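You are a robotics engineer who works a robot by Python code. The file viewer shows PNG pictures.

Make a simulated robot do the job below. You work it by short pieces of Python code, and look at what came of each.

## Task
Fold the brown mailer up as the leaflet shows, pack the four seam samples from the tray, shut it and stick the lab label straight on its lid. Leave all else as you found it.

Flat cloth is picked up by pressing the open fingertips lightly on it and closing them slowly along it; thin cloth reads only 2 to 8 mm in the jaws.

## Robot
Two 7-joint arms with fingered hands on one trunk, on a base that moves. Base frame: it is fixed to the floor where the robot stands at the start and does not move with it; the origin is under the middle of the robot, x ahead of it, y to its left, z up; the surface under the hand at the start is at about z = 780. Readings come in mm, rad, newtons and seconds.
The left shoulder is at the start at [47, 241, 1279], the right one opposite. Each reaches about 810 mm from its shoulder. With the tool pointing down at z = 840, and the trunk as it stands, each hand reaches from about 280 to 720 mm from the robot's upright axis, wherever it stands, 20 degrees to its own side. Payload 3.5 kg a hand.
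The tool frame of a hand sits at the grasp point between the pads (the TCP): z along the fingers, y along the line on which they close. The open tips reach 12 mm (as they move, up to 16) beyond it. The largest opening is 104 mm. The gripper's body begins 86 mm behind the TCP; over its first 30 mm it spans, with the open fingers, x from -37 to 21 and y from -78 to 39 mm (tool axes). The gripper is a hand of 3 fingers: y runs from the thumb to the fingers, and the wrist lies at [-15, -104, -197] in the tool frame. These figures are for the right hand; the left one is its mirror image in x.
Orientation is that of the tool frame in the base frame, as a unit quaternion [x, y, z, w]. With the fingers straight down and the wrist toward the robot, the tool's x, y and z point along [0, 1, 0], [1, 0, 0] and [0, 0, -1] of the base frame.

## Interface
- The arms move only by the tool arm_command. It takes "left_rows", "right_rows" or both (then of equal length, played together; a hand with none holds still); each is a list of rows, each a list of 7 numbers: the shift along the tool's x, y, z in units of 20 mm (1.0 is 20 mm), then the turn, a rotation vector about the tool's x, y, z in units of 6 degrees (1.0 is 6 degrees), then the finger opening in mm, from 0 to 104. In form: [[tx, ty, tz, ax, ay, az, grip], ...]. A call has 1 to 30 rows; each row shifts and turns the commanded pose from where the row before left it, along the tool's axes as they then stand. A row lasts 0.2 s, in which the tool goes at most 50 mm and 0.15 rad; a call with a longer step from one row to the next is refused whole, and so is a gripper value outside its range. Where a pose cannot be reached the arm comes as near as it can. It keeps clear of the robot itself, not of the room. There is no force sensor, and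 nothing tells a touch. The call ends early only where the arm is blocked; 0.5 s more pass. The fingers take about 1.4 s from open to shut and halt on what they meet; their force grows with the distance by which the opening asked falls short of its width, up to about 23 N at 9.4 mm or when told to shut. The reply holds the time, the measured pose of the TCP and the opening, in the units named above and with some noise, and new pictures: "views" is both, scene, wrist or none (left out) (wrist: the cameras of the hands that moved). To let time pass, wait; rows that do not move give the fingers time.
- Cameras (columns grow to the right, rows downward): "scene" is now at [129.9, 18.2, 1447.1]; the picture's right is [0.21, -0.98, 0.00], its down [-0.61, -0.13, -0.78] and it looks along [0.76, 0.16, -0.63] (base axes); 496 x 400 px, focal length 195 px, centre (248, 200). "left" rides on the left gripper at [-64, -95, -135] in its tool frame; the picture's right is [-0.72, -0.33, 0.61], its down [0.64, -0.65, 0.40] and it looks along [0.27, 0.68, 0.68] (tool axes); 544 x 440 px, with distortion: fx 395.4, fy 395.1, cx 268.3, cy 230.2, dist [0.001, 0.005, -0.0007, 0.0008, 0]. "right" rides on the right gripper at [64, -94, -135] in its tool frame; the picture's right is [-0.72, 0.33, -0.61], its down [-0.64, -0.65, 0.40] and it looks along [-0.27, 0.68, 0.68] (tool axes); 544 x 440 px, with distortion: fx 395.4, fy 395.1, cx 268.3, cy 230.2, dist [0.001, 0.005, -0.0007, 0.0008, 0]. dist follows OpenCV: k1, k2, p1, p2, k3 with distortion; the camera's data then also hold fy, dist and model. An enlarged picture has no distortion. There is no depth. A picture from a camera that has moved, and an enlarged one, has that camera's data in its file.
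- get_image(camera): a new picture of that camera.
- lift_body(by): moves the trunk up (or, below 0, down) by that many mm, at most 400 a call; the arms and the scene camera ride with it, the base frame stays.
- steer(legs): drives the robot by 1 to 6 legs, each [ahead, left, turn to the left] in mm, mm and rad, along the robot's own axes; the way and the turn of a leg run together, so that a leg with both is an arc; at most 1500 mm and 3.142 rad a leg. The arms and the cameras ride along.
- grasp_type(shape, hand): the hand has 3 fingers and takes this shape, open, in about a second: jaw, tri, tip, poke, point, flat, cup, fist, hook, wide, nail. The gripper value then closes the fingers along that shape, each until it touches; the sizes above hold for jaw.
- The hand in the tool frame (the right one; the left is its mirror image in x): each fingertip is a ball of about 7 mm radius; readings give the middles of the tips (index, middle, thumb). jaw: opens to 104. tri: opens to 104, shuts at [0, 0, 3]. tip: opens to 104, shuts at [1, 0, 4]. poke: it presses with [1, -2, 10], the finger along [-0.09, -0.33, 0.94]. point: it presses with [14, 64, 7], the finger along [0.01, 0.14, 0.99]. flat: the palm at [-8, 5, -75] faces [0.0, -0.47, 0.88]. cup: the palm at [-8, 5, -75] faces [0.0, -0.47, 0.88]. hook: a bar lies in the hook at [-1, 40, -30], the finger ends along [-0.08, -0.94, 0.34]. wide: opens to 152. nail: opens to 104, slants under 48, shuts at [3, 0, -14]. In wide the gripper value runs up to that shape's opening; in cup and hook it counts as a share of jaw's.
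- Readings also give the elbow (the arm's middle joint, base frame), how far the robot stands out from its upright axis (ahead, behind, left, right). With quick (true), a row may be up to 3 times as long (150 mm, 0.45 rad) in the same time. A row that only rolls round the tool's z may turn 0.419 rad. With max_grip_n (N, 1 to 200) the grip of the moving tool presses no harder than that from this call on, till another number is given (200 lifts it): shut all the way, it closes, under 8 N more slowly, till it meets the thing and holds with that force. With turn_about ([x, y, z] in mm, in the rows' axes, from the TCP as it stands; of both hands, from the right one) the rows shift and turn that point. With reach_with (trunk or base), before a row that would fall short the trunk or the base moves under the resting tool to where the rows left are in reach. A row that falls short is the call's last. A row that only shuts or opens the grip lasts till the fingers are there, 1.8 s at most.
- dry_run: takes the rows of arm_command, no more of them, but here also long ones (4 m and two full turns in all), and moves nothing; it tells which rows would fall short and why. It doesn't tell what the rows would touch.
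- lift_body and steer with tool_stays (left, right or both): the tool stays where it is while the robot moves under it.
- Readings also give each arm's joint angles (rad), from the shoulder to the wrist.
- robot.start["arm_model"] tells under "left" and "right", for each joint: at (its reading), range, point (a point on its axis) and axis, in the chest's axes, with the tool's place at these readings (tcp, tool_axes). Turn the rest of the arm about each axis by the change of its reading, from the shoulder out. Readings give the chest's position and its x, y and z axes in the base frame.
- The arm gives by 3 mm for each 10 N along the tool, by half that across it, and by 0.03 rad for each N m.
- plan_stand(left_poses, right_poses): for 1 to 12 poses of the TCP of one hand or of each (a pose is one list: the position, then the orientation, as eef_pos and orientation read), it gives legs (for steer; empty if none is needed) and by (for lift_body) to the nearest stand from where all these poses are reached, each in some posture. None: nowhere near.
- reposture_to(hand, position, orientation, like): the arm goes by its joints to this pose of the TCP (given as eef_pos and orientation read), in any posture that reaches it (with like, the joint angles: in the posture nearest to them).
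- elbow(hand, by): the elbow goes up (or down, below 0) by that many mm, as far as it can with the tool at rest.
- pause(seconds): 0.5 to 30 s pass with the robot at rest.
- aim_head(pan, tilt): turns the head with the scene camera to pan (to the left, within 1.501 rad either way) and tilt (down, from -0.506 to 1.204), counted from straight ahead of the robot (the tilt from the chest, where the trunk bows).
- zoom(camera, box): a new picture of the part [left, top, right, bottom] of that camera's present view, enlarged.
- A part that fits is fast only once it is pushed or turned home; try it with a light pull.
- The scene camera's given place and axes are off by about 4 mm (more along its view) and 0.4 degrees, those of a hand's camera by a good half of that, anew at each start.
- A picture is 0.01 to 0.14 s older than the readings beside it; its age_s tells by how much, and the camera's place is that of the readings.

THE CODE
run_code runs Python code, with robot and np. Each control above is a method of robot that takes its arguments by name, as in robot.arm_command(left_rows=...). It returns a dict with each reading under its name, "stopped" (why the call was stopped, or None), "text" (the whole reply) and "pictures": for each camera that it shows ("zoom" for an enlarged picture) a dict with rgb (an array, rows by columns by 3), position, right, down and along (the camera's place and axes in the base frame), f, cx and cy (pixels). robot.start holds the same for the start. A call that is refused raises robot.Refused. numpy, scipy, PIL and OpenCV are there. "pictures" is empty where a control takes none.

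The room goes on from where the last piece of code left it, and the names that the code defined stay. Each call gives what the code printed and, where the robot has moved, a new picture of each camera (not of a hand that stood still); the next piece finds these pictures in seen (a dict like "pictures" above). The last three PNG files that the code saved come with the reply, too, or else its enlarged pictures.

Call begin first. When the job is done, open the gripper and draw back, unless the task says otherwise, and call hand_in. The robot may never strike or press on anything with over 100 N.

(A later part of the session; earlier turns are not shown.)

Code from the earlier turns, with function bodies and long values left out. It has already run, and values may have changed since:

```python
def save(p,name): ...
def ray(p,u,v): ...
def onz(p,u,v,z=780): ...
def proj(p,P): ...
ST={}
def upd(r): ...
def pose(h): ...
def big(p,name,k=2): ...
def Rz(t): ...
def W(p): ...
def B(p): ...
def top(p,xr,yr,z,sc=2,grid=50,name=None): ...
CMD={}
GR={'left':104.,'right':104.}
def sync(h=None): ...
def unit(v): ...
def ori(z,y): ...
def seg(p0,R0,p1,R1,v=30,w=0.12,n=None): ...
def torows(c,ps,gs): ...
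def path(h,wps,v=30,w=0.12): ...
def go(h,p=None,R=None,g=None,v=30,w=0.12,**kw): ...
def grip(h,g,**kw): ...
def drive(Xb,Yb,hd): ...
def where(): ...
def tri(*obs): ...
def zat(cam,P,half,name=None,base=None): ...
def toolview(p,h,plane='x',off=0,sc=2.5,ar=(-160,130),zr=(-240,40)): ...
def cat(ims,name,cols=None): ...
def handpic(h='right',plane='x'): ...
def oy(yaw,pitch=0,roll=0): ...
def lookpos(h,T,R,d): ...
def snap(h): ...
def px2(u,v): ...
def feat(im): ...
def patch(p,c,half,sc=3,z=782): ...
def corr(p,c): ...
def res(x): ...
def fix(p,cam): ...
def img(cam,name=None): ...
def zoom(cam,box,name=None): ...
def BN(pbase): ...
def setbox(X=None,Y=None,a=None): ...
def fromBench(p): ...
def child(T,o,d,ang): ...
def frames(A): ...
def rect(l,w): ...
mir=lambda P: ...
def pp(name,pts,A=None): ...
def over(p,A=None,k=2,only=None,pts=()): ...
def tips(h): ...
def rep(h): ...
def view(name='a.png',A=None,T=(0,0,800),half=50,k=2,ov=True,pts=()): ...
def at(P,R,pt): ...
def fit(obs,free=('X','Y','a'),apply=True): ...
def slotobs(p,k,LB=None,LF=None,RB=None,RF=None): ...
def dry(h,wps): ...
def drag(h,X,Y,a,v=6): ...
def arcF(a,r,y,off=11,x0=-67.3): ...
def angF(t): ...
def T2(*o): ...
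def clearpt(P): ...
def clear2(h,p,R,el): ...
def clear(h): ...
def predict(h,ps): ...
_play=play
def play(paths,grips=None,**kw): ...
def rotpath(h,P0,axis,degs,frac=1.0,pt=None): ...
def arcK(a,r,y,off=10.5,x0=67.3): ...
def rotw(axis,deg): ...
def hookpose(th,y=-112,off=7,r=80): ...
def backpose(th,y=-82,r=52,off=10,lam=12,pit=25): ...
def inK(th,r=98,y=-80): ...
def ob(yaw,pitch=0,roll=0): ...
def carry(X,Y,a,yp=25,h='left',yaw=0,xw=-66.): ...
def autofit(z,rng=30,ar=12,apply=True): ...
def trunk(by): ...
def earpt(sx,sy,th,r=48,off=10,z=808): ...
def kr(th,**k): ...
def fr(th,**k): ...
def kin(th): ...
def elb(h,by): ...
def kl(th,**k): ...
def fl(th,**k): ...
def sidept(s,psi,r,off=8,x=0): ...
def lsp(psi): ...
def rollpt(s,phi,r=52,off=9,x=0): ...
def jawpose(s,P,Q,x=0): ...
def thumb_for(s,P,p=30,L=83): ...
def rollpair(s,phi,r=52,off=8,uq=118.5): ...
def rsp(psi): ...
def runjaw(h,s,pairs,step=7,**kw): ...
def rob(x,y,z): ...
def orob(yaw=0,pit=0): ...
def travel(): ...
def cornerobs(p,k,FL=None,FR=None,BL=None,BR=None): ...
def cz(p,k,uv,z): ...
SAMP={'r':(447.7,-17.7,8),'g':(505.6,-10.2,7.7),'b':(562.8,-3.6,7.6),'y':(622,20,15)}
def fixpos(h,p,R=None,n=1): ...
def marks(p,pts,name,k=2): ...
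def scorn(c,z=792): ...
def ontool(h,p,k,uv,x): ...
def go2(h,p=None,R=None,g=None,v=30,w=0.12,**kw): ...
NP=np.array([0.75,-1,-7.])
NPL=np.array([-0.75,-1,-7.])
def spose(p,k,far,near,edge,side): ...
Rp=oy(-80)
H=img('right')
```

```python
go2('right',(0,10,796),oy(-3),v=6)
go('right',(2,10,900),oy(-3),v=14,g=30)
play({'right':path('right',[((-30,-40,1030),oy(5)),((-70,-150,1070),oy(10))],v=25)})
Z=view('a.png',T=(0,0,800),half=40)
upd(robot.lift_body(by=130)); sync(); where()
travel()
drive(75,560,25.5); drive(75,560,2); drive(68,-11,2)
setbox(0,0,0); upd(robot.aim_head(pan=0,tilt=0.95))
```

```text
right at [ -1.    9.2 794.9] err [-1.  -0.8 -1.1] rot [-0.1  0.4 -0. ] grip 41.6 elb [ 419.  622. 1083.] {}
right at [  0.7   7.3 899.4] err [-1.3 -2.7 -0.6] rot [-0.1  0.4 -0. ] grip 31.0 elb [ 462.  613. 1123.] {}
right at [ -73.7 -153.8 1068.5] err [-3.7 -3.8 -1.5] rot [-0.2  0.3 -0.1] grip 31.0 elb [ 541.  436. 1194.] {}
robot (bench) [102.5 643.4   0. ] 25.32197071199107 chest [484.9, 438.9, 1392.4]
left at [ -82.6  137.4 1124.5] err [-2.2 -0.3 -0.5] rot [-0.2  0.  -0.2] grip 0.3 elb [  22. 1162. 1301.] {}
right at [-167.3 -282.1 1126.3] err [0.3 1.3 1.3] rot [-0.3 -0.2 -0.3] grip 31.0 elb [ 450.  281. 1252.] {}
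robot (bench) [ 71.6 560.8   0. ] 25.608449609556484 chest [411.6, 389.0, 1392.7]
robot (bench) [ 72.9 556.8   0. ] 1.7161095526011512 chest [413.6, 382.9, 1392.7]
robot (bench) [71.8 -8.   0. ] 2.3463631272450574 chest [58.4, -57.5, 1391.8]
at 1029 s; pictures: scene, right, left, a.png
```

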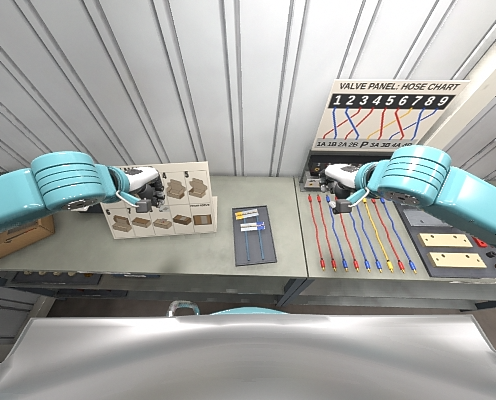

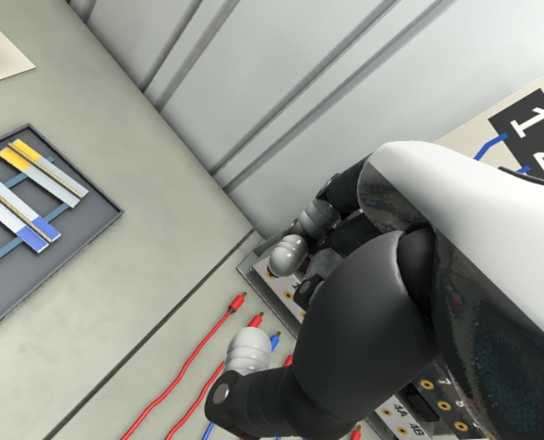

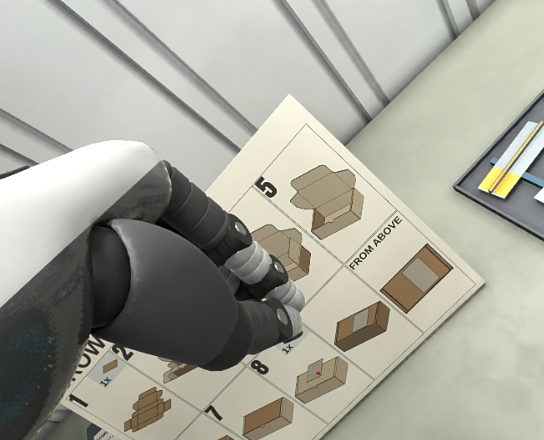

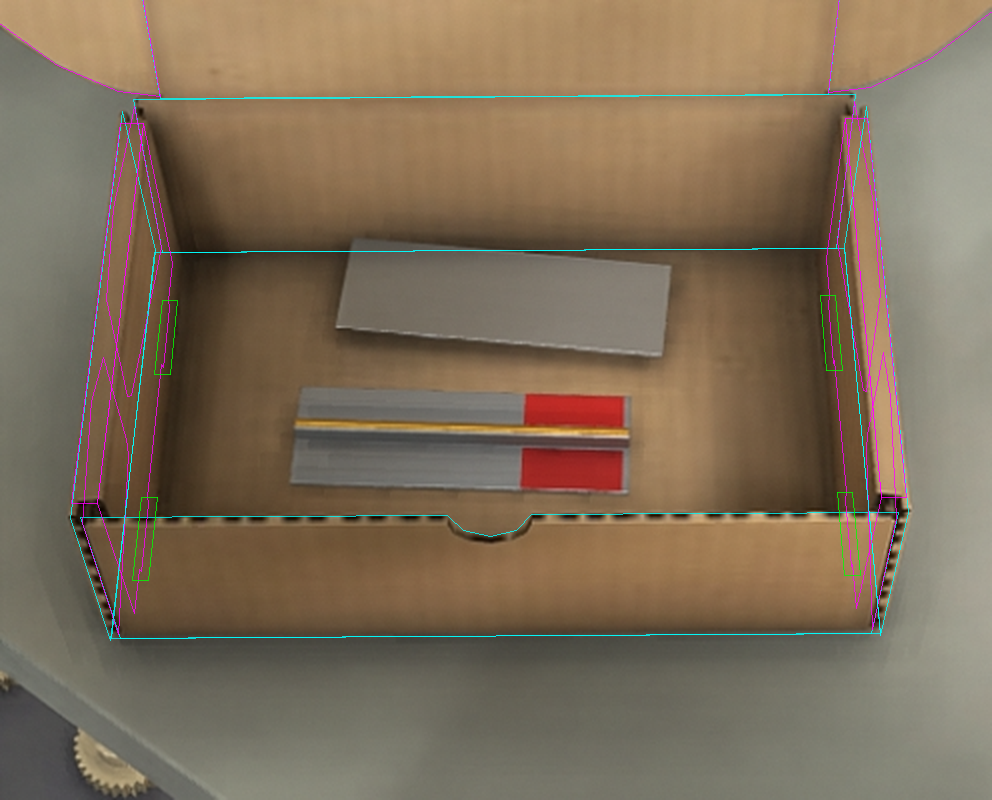

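```python
trunk(-110)
upd(robot.grasp_type(shape='nail',hand='left')); GR['left']=104; sync('left')
grip('left',43,max_grip_n=200)
x,y,a=560.3,-6.3,7.5; Rl=ob(a); SAMP['b']=(x,y,a)
play({'left':path('left',[((460,20,1080),Rl),(at((x,y,900),Rl,NPL),Rl)],v=25)}); sync('left')
go('left',at((x,y,800),Rl,NPL),Rl,v=14); print(tips('left'))
H5=img('left'); I=marks(H5,scorn('y')+scorn('b')+list(tips('left')),'h3.png')
```

```text
left at [ 446.5  234.3 1125.3] err [-0.8 -0.9  1.1] rot [-0.2  0.1 -0. ] grip 0.3 elb [ 244.  501. 1227.] {}
right at [ 466.  -192.2 1127.1] err [-0.7  2.2 -0.5] rot [0. 0. 0.] grip 31.0 elb [ 316. -463. 1183.] {}
robot (bench) [71.9 -8.3  0. ] 2.3463631272450574 chest [72.9, -68.7, 1282.5]
left at [ 448.1  236.5 1123.7] err [ 1.1  1.8 -1.3] rot [-0.  -0.  -0.3] grip 42.2 elb [ 245.  500. 1232.] {}
left at [564.   -1.8 891.9] err [ 2.8  3.6 -1.1] rot [0.1 0.1 0.2] grip 42.2 elb [ 390.  258. 1168.] {}
left at [559.3  -7.2 792.7] err [-1.8 -1.7 -0.3] rot [-0.3  0.1 -0.4] grip 42.2 elb [ 366.  229. 1116.] {}
[[588.1  -4.2 805.6]
 [553.9   1.4 839.3]
 [529.8 -12.5 807.8]]
at 1041 s; pictures: scene, left, h3.png
```

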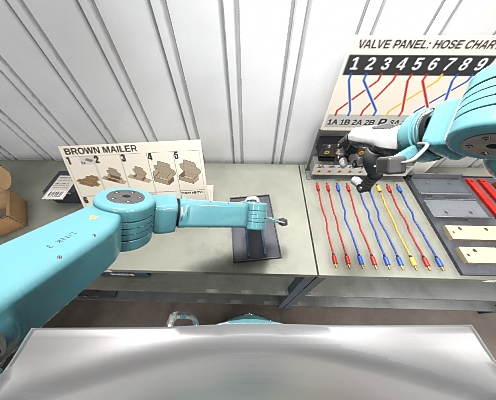

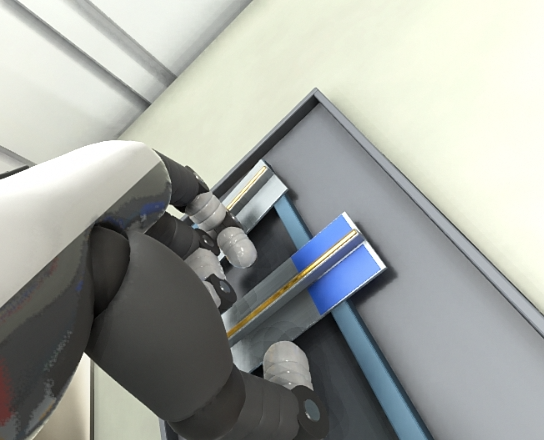

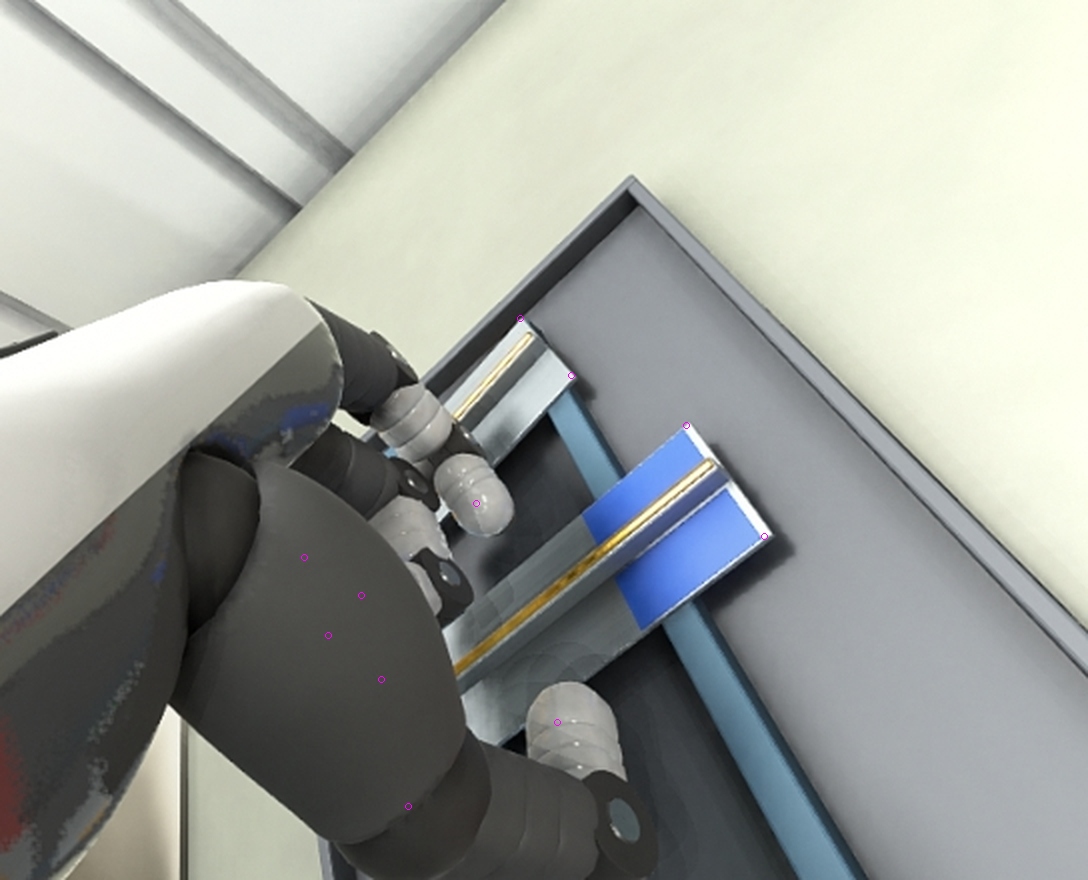

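```python
x,y=560.8,-7; Rl=ob(a,1.5)
go2('left',at((x,y,787.4),Rl,NPL),Rl,v=4); print(tips('left'))
_play({'left':[CMD['left']]},{'left':0},max_grip_n=5); print(tips('left'))
go2('left',at((x,y,808),Rl,NPL),Rl,v=6)
Zs=[zoom('left',[195,190,415,420])]
for i in range(3):
    _play({'left':path('left',[at((x-40,y,850),Rl,NPL),at((x-70,y+10,830),Rl,NPL),at((x-60,y-5,808),Rl,NPL)],v=18)},{'left':0})
    upd(robot.pause(seconds=4)); print(ST['left_grip_width'])
    Zs.append(zoom('left',[195,190,415,420]))
cat(Zs,'c.png',2)
```

```text
left at [560.9  -7.5 780.9] err [-1.  -1.4  0.5] rot [-0.  -0.1 -0.3] grip 42.2 elb [ 361.  220. 1113.] {}
[[589.4  -4.5 794.4]
 [554.4   1.1 827.4]
 [531.  -12.8 795.4]]
left at [560.9  -7.5 781.1] err [-0.9 -1.4  0.7] rot [-0.  -0.1 -0.3] grip 29.5 elb [ 361.  220. 1113.] {}
[[580.9  -6.4 795.8]
 [553.7   0.9 833.1]
 [537.2 -13.3 796.2]]
left at [559.8 -10.3 803.5] err [-2.1 -4.2  2.5] rot [-0.  -0.1 -0.3] grip 24.2 elb [ 366.  228. 1120.] {}
left at [499.8 -13.6 800.3] err [-2.  -2.5 -0.7] rot [ 0.2 -0.1 -0.3] grip 24.1 elb [ 360.  241. 1107.] {}
24.1
left at [500.5 -12.9 802.9] err [-1.3 -1.8  1.9] rot [-0.1  0.  -0.3] grip 24.9 elb [ 359.  240. 1111.] {}
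24.9
left at [499.4 -12.9 802.8] err [-2.5 -1.8  1.8] rot [ 0.1 -0.  -0.5] grip 24.9 elb [ 358.  243. 1110.] {}
24.9
at 1063 s; pictures: scene, left, c.png
```

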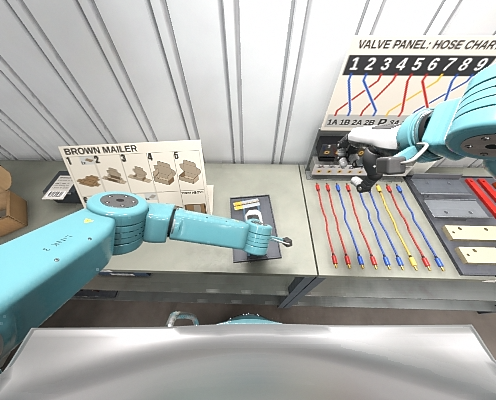

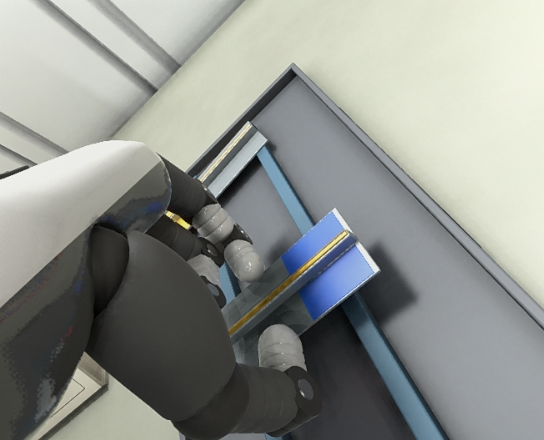

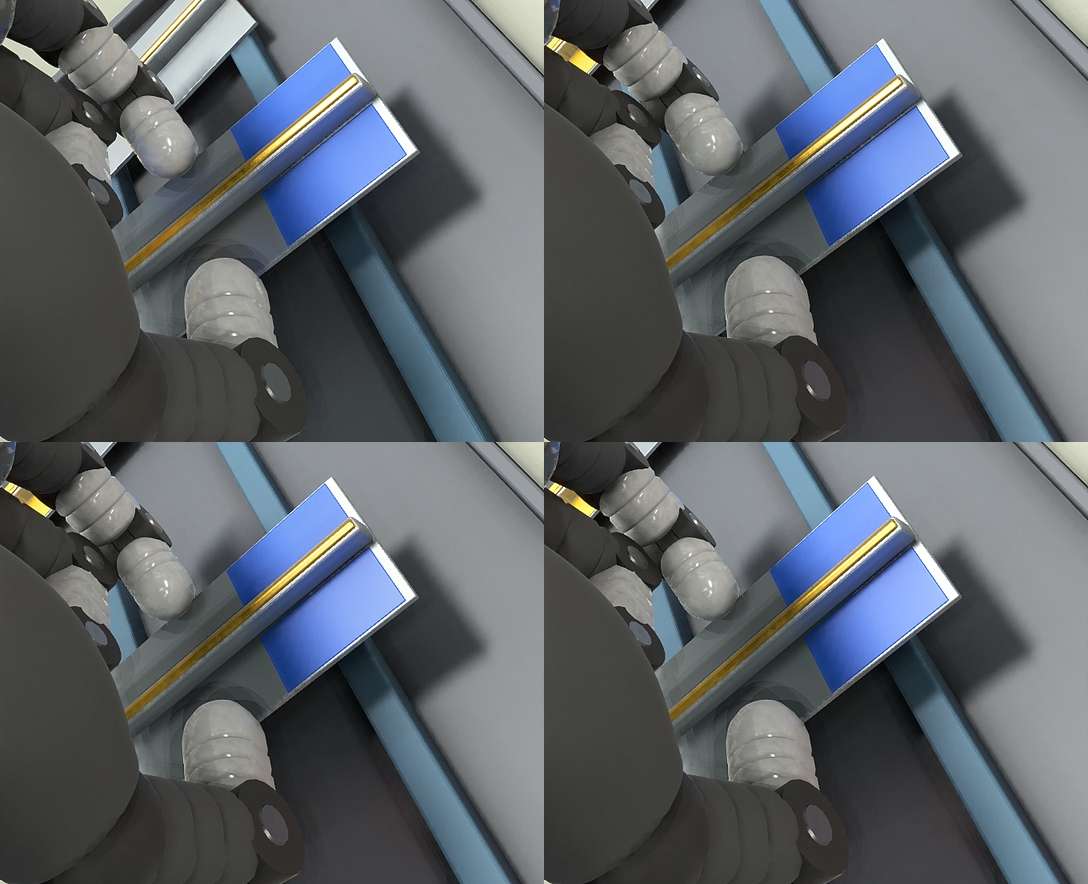

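```python
go('left',(470,0,930),v=18); elb('left',30)
go('left',(450,200,1020),ob(-5),v=20)
x,y,a=SAMP['y']; Rr=ob(a); x+=0.6;y-=2
grip('right',42,max_grip_n=200)
play({'right':path('right',[((540,-60,1050),Rr),(at((x,y,900),Rr,NP),Rr)],v=25)}); sync('right')
go('right',at((x,y,800),Rr,NP),Rr,v=14); print(tips('right'))
H5=img('right'); I=marks(H5,scorn('y')+list(tips('right')),'h3.png'); print(ST['left_grip_width'])
```

```text
left at [469.1  -3.1 928.8] err [-0.9 -3.1 -1.2] rot [ 0.  -0.2 -0.3] grip 0.0 elb [ 386.  274. 1161.] {}
left at [468.8  -3.  928.9] err [-1.2 -3.  -1.1] rot [ 0.  -0.2 -0.2] grip 0.0 elb [ 395.  269. 1185.] {}
left at [ 446.7  198.  1020.3] err [-3.3 -2.   0.3] rot [-0.1 -0.  -0.3] grip 0.0 elb [ 276.  487. 1274.] {}
right at [ 465.5 -192.2 1126.3] err [-1.2  2.3 -1.3] rot [0. 0. 0.] grip 41.9 elb [ 315. -466. 1182.] {}
right at [623.   17.3 892.8] err [-0.8 -0.3 -0.2] rot [ 0.4 -0.3  0.1] grip 41.9 elb [ 378. -257. 1104.] {}
right at [626.3  19.9 791.4] err [ 2.6  2.4 -1.6] rot [-0.2  0.3 -0.1] grip 41.9 elb [ 352. -225. 1074.] {}
[[654.   28.4 805.1]
 [625.1   9.6 838.8]
 [598.8  15.1 806. ]]
0.0
at 1075 s; pictures: scene, right, left, h3.png
```

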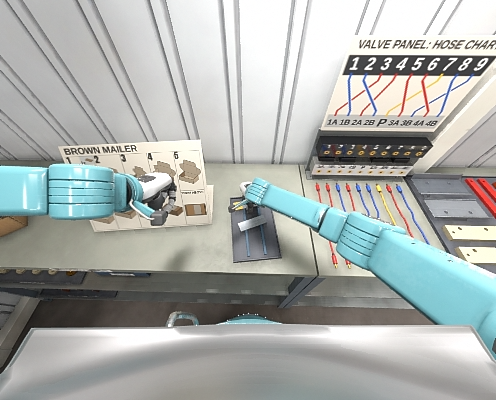

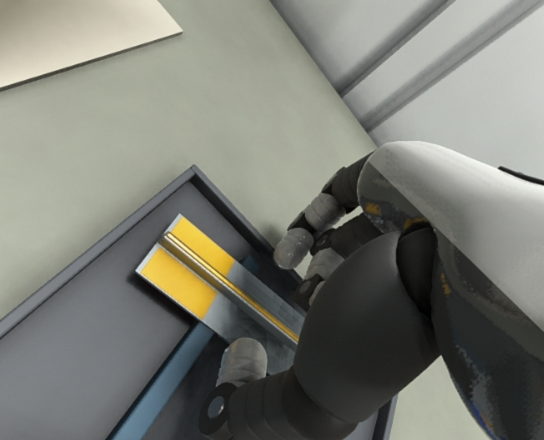

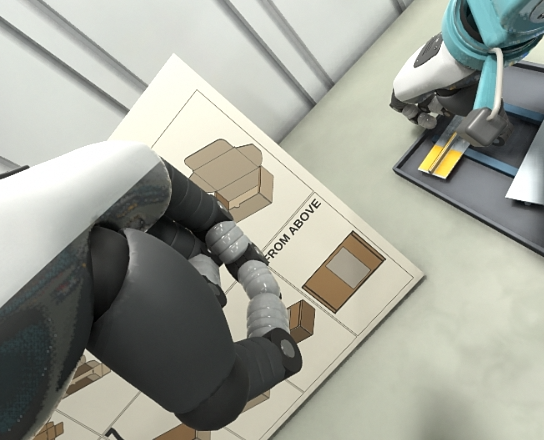

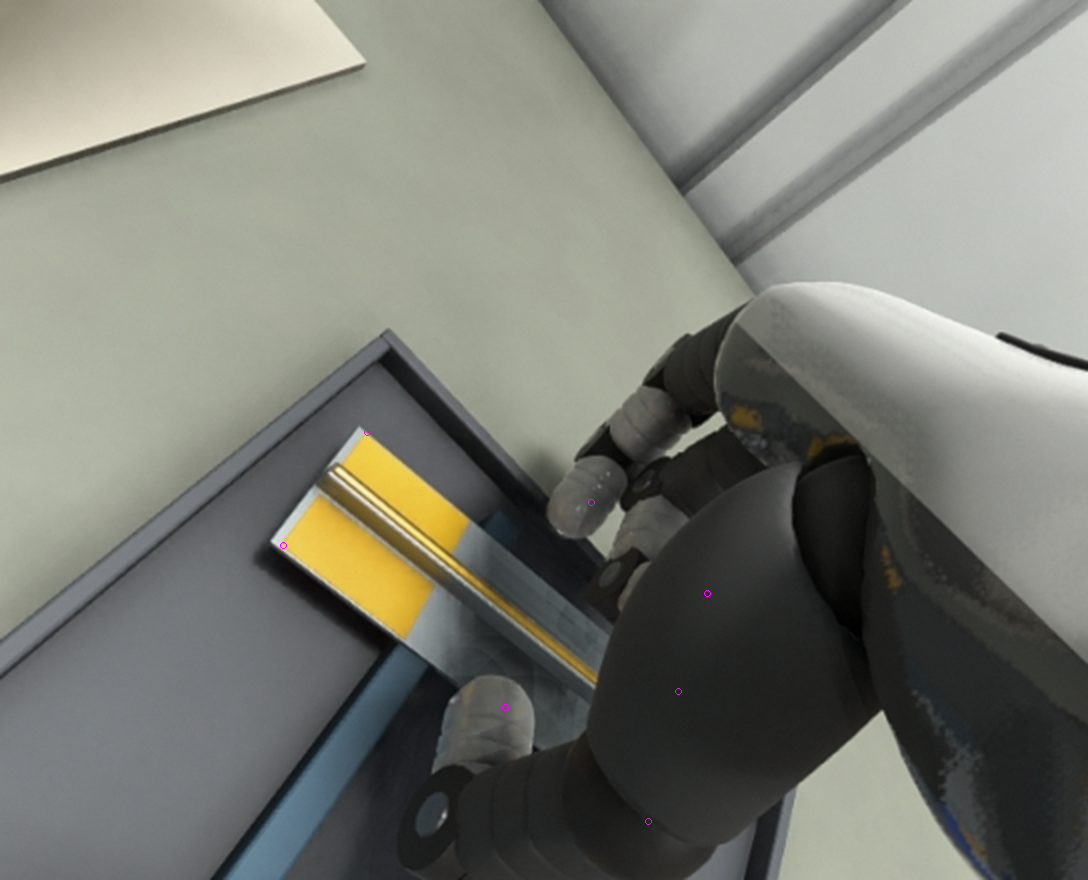

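```python
go('right',(560,-110,900),ob(15),v=20)
Z1=zat('scene',(530,-10,795),50); big(Z1,'z1.png',2)
H2=img('right'); big(H2,'h2.png',2)
```

```text
right at [ 559.5 -108.9  899. ] err [-0.5  1.1 -1. ] rot [-0.3  0.2  0.1] grip 41.9 elb [ 324. -393. 1102.] {}
at 1078 s; pictures: scene, right, z1.png, h2.png
```

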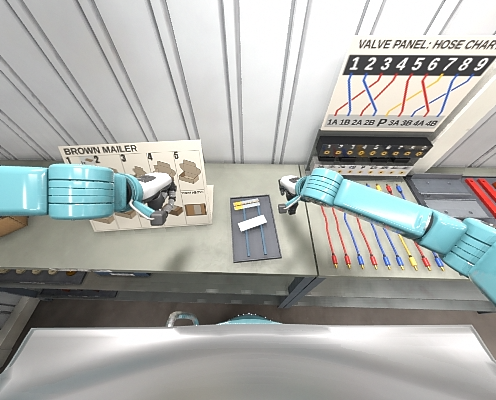

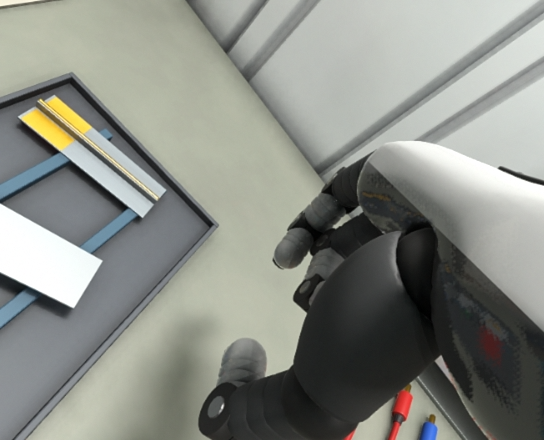

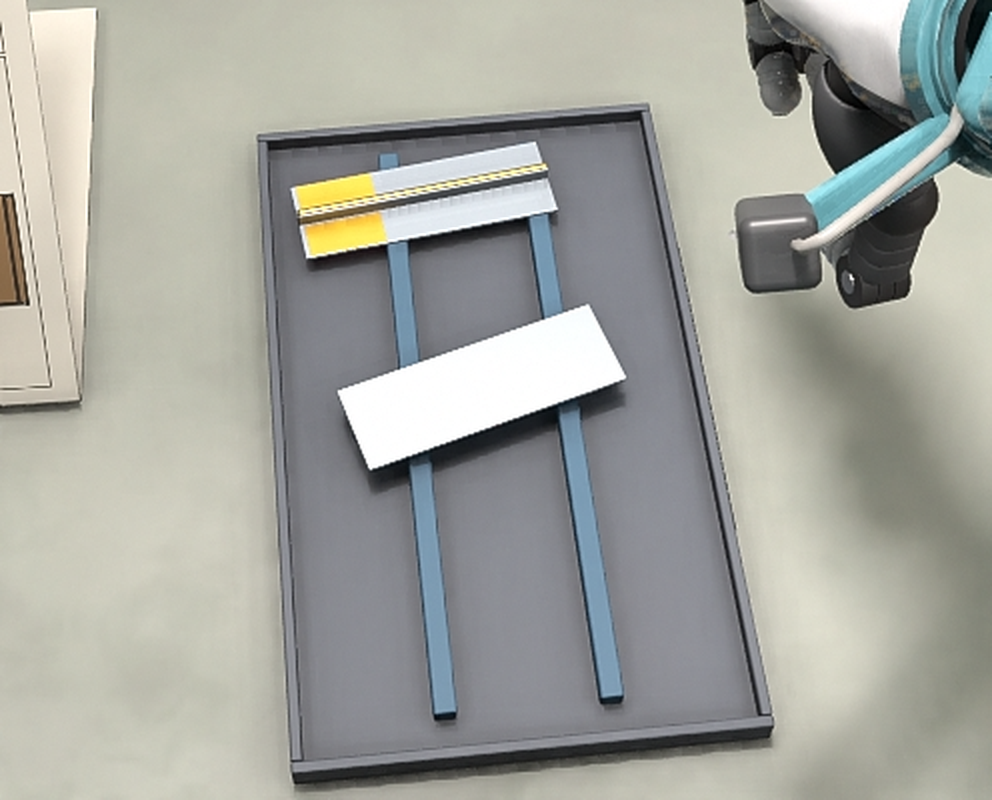

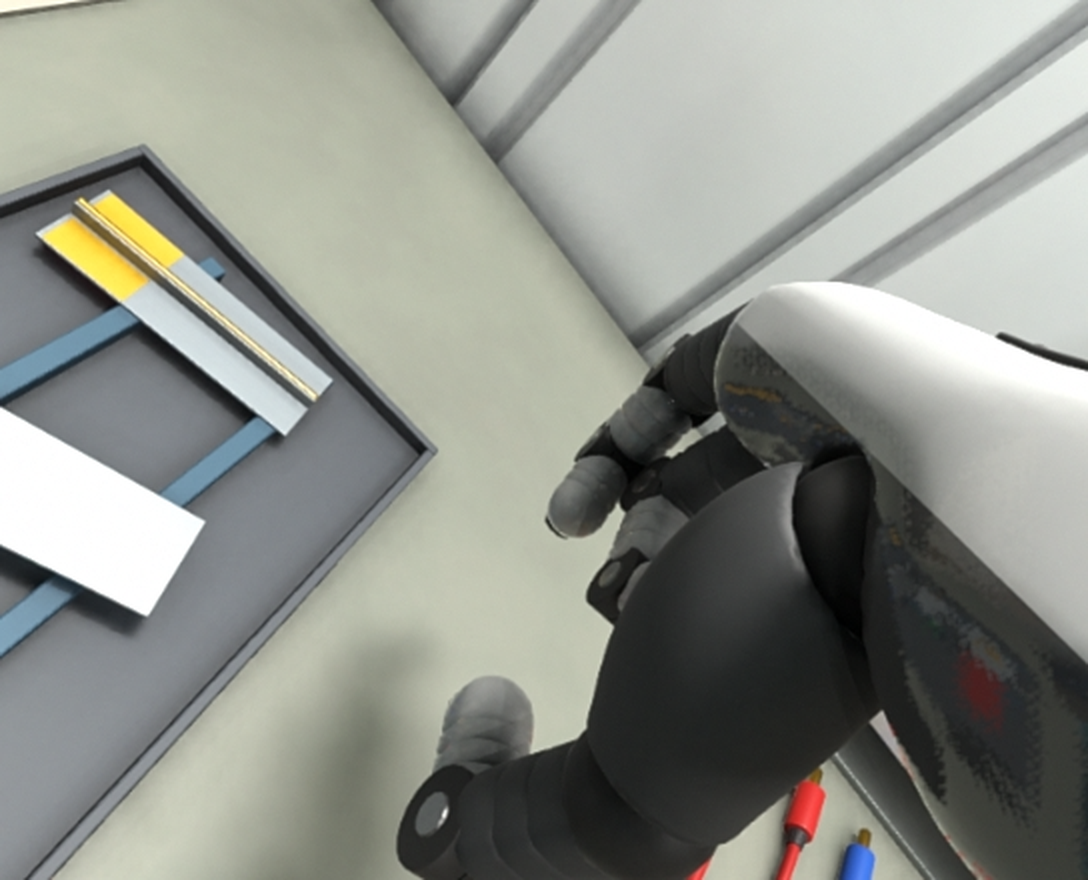

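```python
T2((Z1,2,589,304),(H2,2,205,522)); T2((Z1,2,626,378),(H2,2,147,616))
T2((Z1,2,536,142),(H2,2,332,380)); T2((Z1,2,557,210),(H2,2,284,436))
for z in (799,):
    C=np.array([cz(Z1,2,c,z) for c in [(338,391),(589,304),(626,378),(370,470)]]); print(C,C.mean(0),np.degrees(np.arctan2(*(C[1]-C[0])[[0,1]]*[1,-1])))
    print([cz(H2,2,c,z) for c in [(205,522),(147,616)]])
```

```text
(array([566.7, -43.2, 804.2]), array([0., 0.]))
(array([537.2, -56.1, 802.2]), array([0.3, 0.3]))
(array([646.3, -23.4, 795.6]), array([0.3, 0.3]))
(array([614.6, -31.8, 794.5]), array([0.3, 0.3]))
[[530.   47.9 799. ]
 [569.8 -43.5 799. ]
 [538.7 -56.6 799. ]
 [498.8  34.6 799. ]] [534.3  -4.4 799. ] 23.548481568254005
[array([569.3, -42.6, 799. ]), array([538.6, -55.7, 799. ])]
at 1078 s; pictures: none, as the robot has not moved
```

```python
go('right',(470,-200,1000),ob(10),v=25)
upd(robot.grasp_type(shape='jaw',hand='left')); GR['left']=104; sync('left')
grip('left',48,max_grip_n=200)
x,y,a=533.5,-4,23.5; Rl=ob(a)
play({'left':path('left',[((470,20,1000),ob(10)),((x,y,880),Rl)],v=22)}); sync('left')
go('left',(x,y-1,815),Rl,v=12); fixpos('left',(x,y-1,815))
H5=img('left'); SAMP['b']=(x,y,a); I=marks(H5,scorn('b',800)+list(tips('left')),'h3.png')
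```

```text
right at [ 470.3 -198.8  998. ] err [ 0.3  1.2 -2. ] rot [-0.5  0.1 -0.2] grip 41.9 elb [ 267. -495. 1166.] {}
left at [ 445.9  198.3 1020.6] err [0.1 0.1 0.1] rot [0. 0. 0.] grip 47.0 elb [ 277.  489. 1271.] {}
left at [535.6  -5.4 879.2] err [ 2.1 -1.4 -0.8] rot [-0.5  0.2  0.1] grip 47.4 elb [ 393.  227. 1169.] {}
left at [533.   -4.4 815. ] err [-0.5  0.6  0. ] rot [ 0.3 -0.2  0.1] grip 47.4 elb [ 376.  216. 1139.] {}
left at [532.2  -5.5 815.9] err [-1.8  0.2  0.9] rot [ 0.3 -0.2  0.1] grip 47.4 elb [ 376.  216. 1139.] {}
at 1088 s; pictures: scene, right, left, h3.png
```

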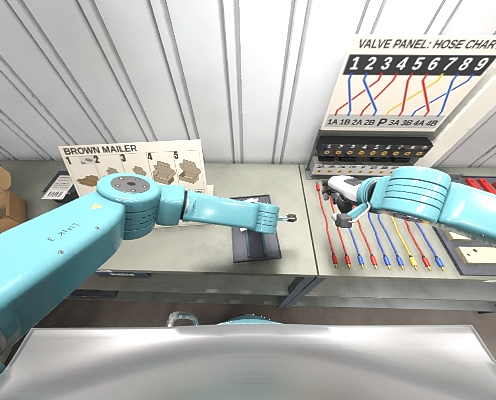

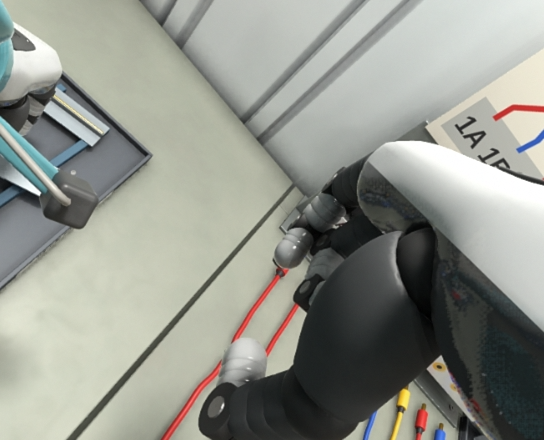

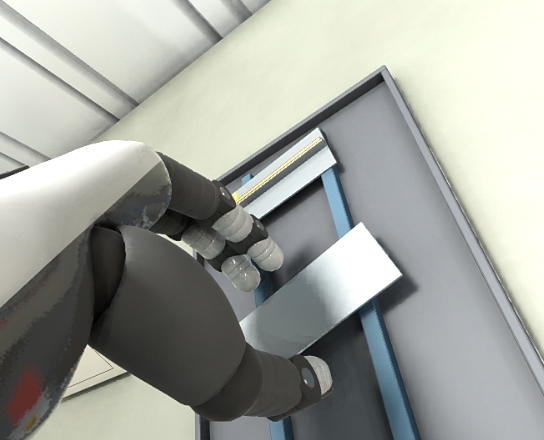

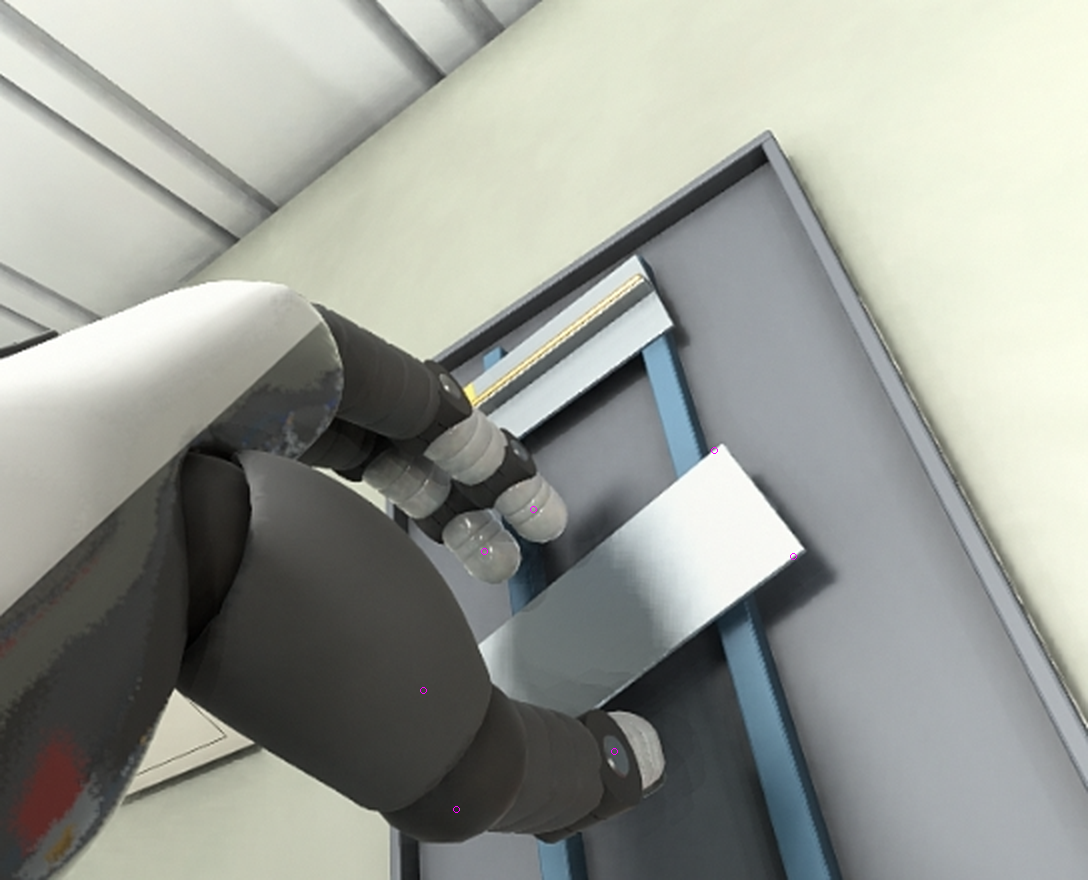

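```python
x,y=534.7,-7
sync('left'); go2('left',(x,y,799.5),Rl,v=4); print(tips('left'))
_play({'left':[CMD['left']]},{'left':0},max_grip_n=8); print(tips('left'))
go2('left',(x,y,818),Rl,v=6)
def stress(h,P,n=3,box=None):
    box=box or ([195,190,415,420] if h=='left' else [130,190,350,420])
    Zs=[zoom(h,box)]; P=np.array(P,float)
    for i in range(n):
        _play({h:path(h,[P+(-25,0,45),P+(-30,12,10),P],v=24)},{h:0},quiet=True); g=ST[h+'_grip_width']
        upd(robot.pause(seconds=4)); print(g,ST[h+'_grip_width'])
        Zs.append(zoom(h,box))
    cat(Zs,'c.png',2)
stress('left',(x,y,818))
```

```text
left at [537.4  -5.9 803.5] err [2.7 1.1 4. ] rot [-0.5  0.1 -0.4] grip 47.4 elb [ 369.  206. 1122.] {}
[[568.3   1.5 800.2]
 [559.4  15.4 801.5]
 [507.9 -18.9 800.1]]
left at [535.3  -7.1 799.2] err [ 0.6 -0.1 -0.3] rot [ 0.   0.2 -0.2] grip 23.8 elb [ 365.  207. 1119.] {}
[[556.2  -4.2 795.4]
 [543.2   8.4 795.4]
 [513.  -16.5 796.2]]
left at [535.4  -6.1 816.9] err [ 0.7  0.9 -1.1] rot [ 0.   0.2 -0.5] grip 10.4 elb [ 372.  212. 1126.] {}
2.5 2.1
0.6 1.6
1.0 1.1
at 1110 s; pictures: scene, left, c.png
```

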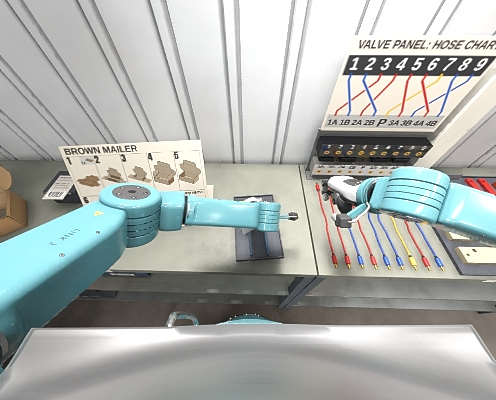

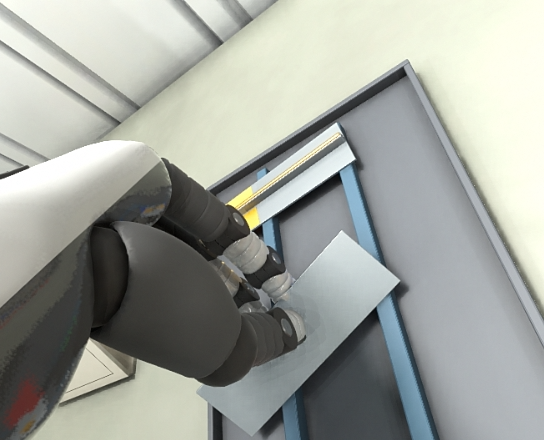

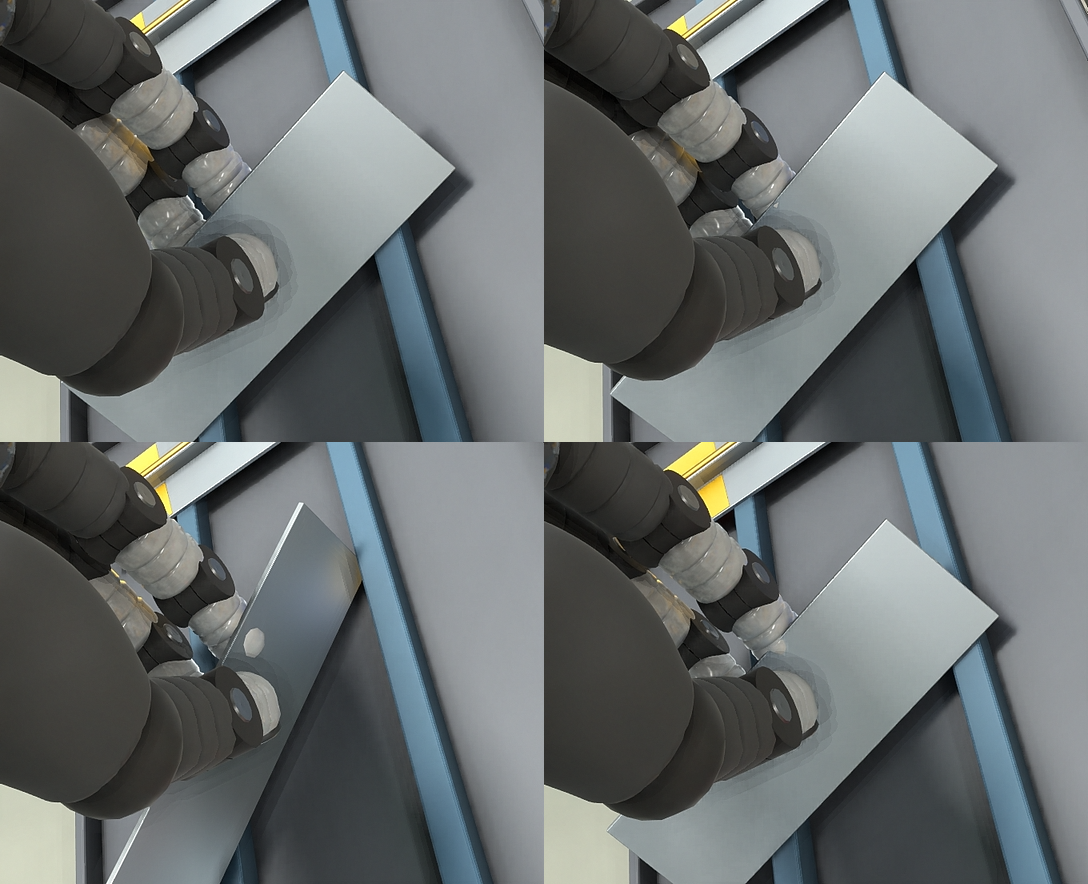

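```python
go2('left',(x,y,835),Rl,v=5)
Rv=ob(55,25); Pv=lookpos('right',(535,-5,825),Rv,330); print(Pv)
go('right',Pv,Rv,v=25)
Zr=zat('right',(535,-5,825),55); big(Zr,'zr.png',2)
Zl=zoom('left',[195,190,415,420]); save(Zl,'zl.png')
```

```text
left at [536.3  -5.9 833.1] err [ 1.6  1.1 -1.9] rot [ 0.   0.2 -0.3] grip 0.3 elb [ 374.  220. 1132.] {}
[ 521.9 -189.1  875. ]
right at [ 522.3 -186.9  870.5] err [ 0.4  2.2 -4.5] rot [-0.3 -0.1  0.2] grip 41.9 elb [ 273. -492. 1178.] {}
at 1113 s; pictures: scene, right, left, zr.png, zl.png
```

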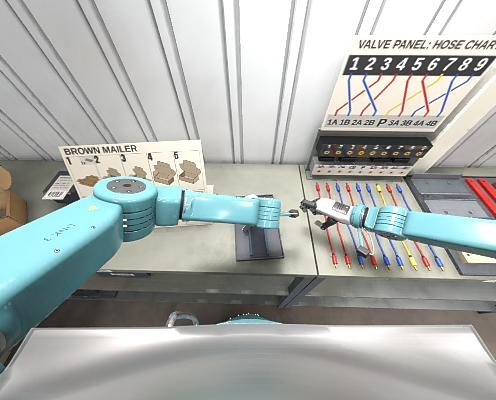

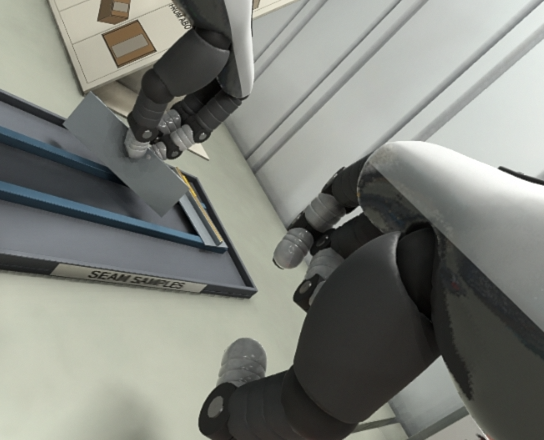

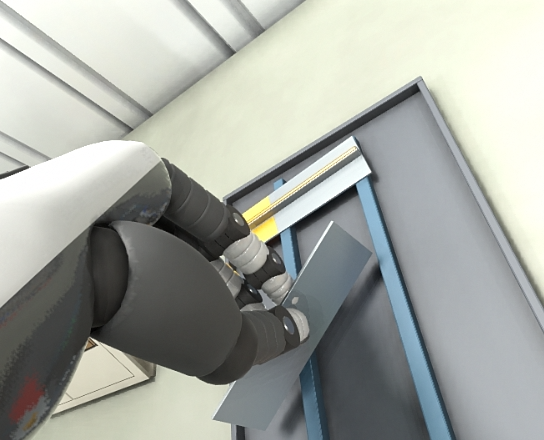

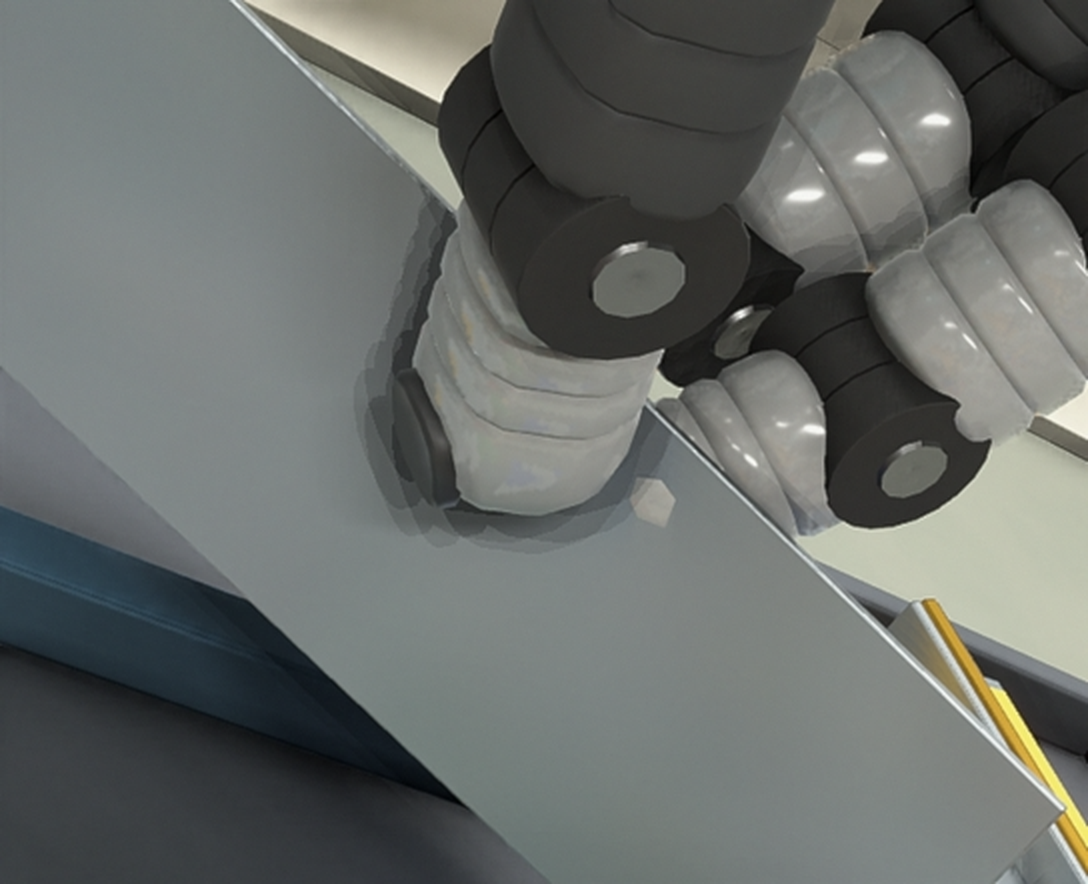

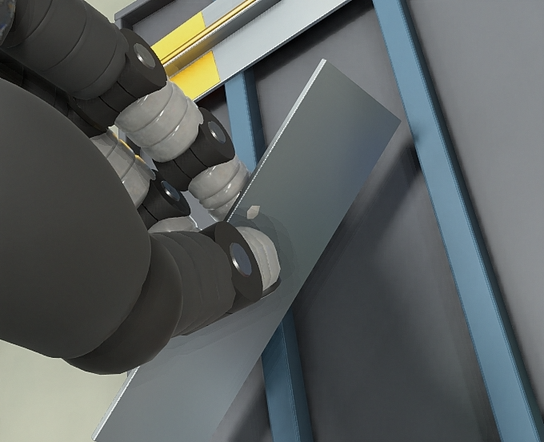

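```python
Zs=[zat('right',(535,-5,825),55)]; P=np.array([x,y,835.])
for i in range(3):
    _play({'left':path('left',[P+(-25,0,60),P+(-30,20,10),P],v=30)},{'left':0},quiet=True); g=ST['left_grip_width']
    upd(robot.pause(seconds=8)); print(g,ST['left_grip_width'])
    Zs.append(zat('right',(535,-5,825),55))
cat(Zs,'c.png',2)
```

```text
1.7 1.1
1.1 1.1
2.1 1.2
at 1143 s; pictures: scene, c.png
```

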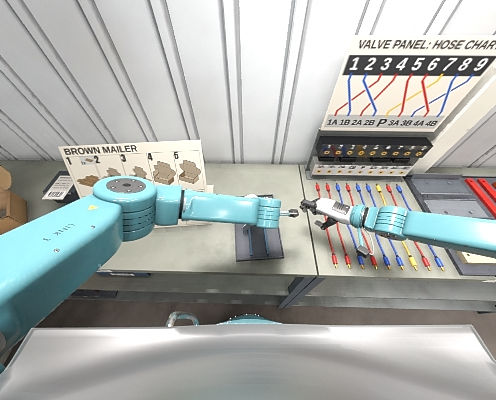

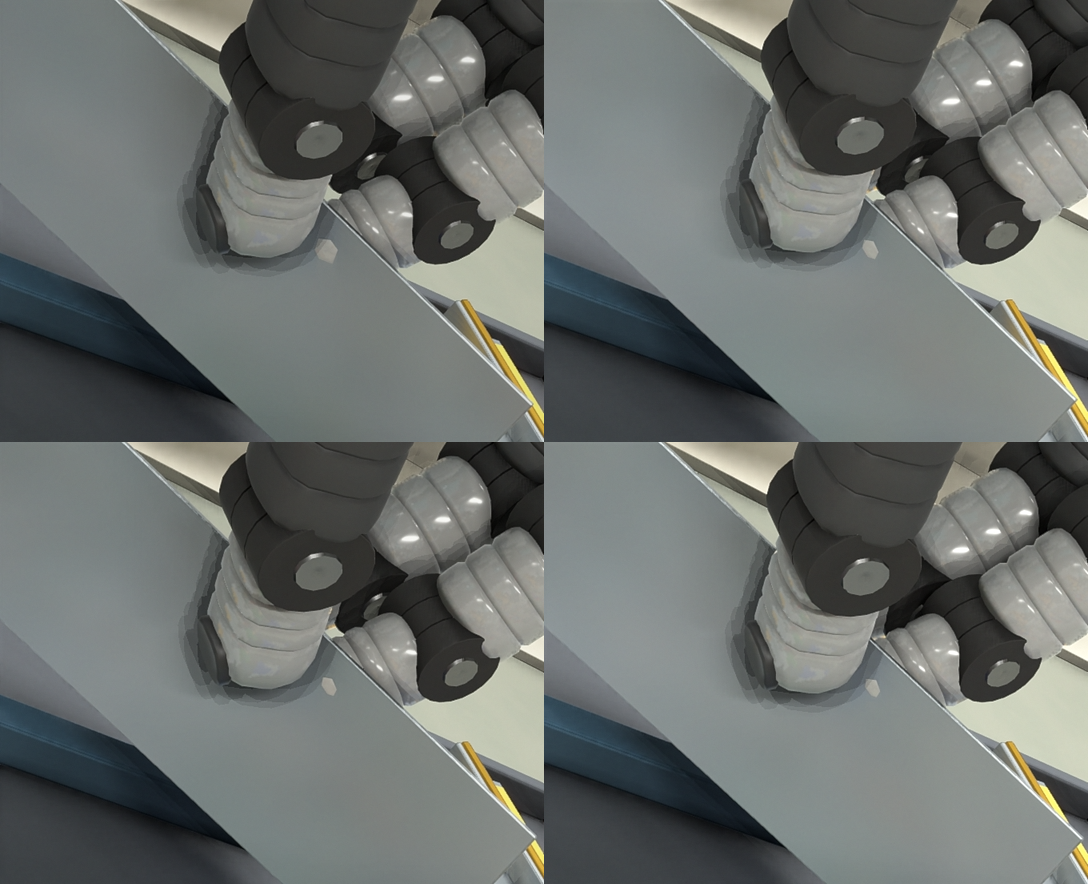

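```python
play({'right':path('right',[((470,-230,980),ob(10))],v=30)})
go('left',(500,0,930),ob(10),v=14); print(ST['left_grip_width'])
upd(robot.lift_body(by=115)); sync(); where()
play({'left':path('left',[((490,20,1110),ob(0)),(rob(450,160,1135),orob(-5))],v=16),'right':path('right',[(rob(380,-200,1125),orob(10))],v=10)})
print(ST['left_grip_width'])
Zl=zoom('left',[195,190,415,420]); save(Zl,'zl.png')
```

```text
right at [ 472.2 -227.4  978.6] err [ 2.2  2.6 -1.4] rot [-0.5  0.2  0. ] grip 41.9 elb [ 233. -508. 1167.] {}
left at [501.5  -1.1 929.8] err [ 1.5 -1.1 -0.2] rot [-0.1 -0.1 -0.2] grip 0.0 elb [ 395.  272. 1182.] {}
0.0
robot (bench) [71.9 -8.3  0. ] 2.3463631272450574 chest [60.3, -57.1, 1396.6]
left at [ 513.8  168.  1136.2] err [-1.1 -2.   1.2] rot [-0.3  0.   0.2] grip 0.4 elb [ 272.  410. 1223.] {}
right at [ 459.5 -194.  1126.4] err [-0.2 -1.5  1.4] rot [ 0.4 -0.   0.1] grip 41.9 elb [ 238. -464. 1228.] {}
0.4
at 1153 s; pictures: scene, right, left, zl.png
```

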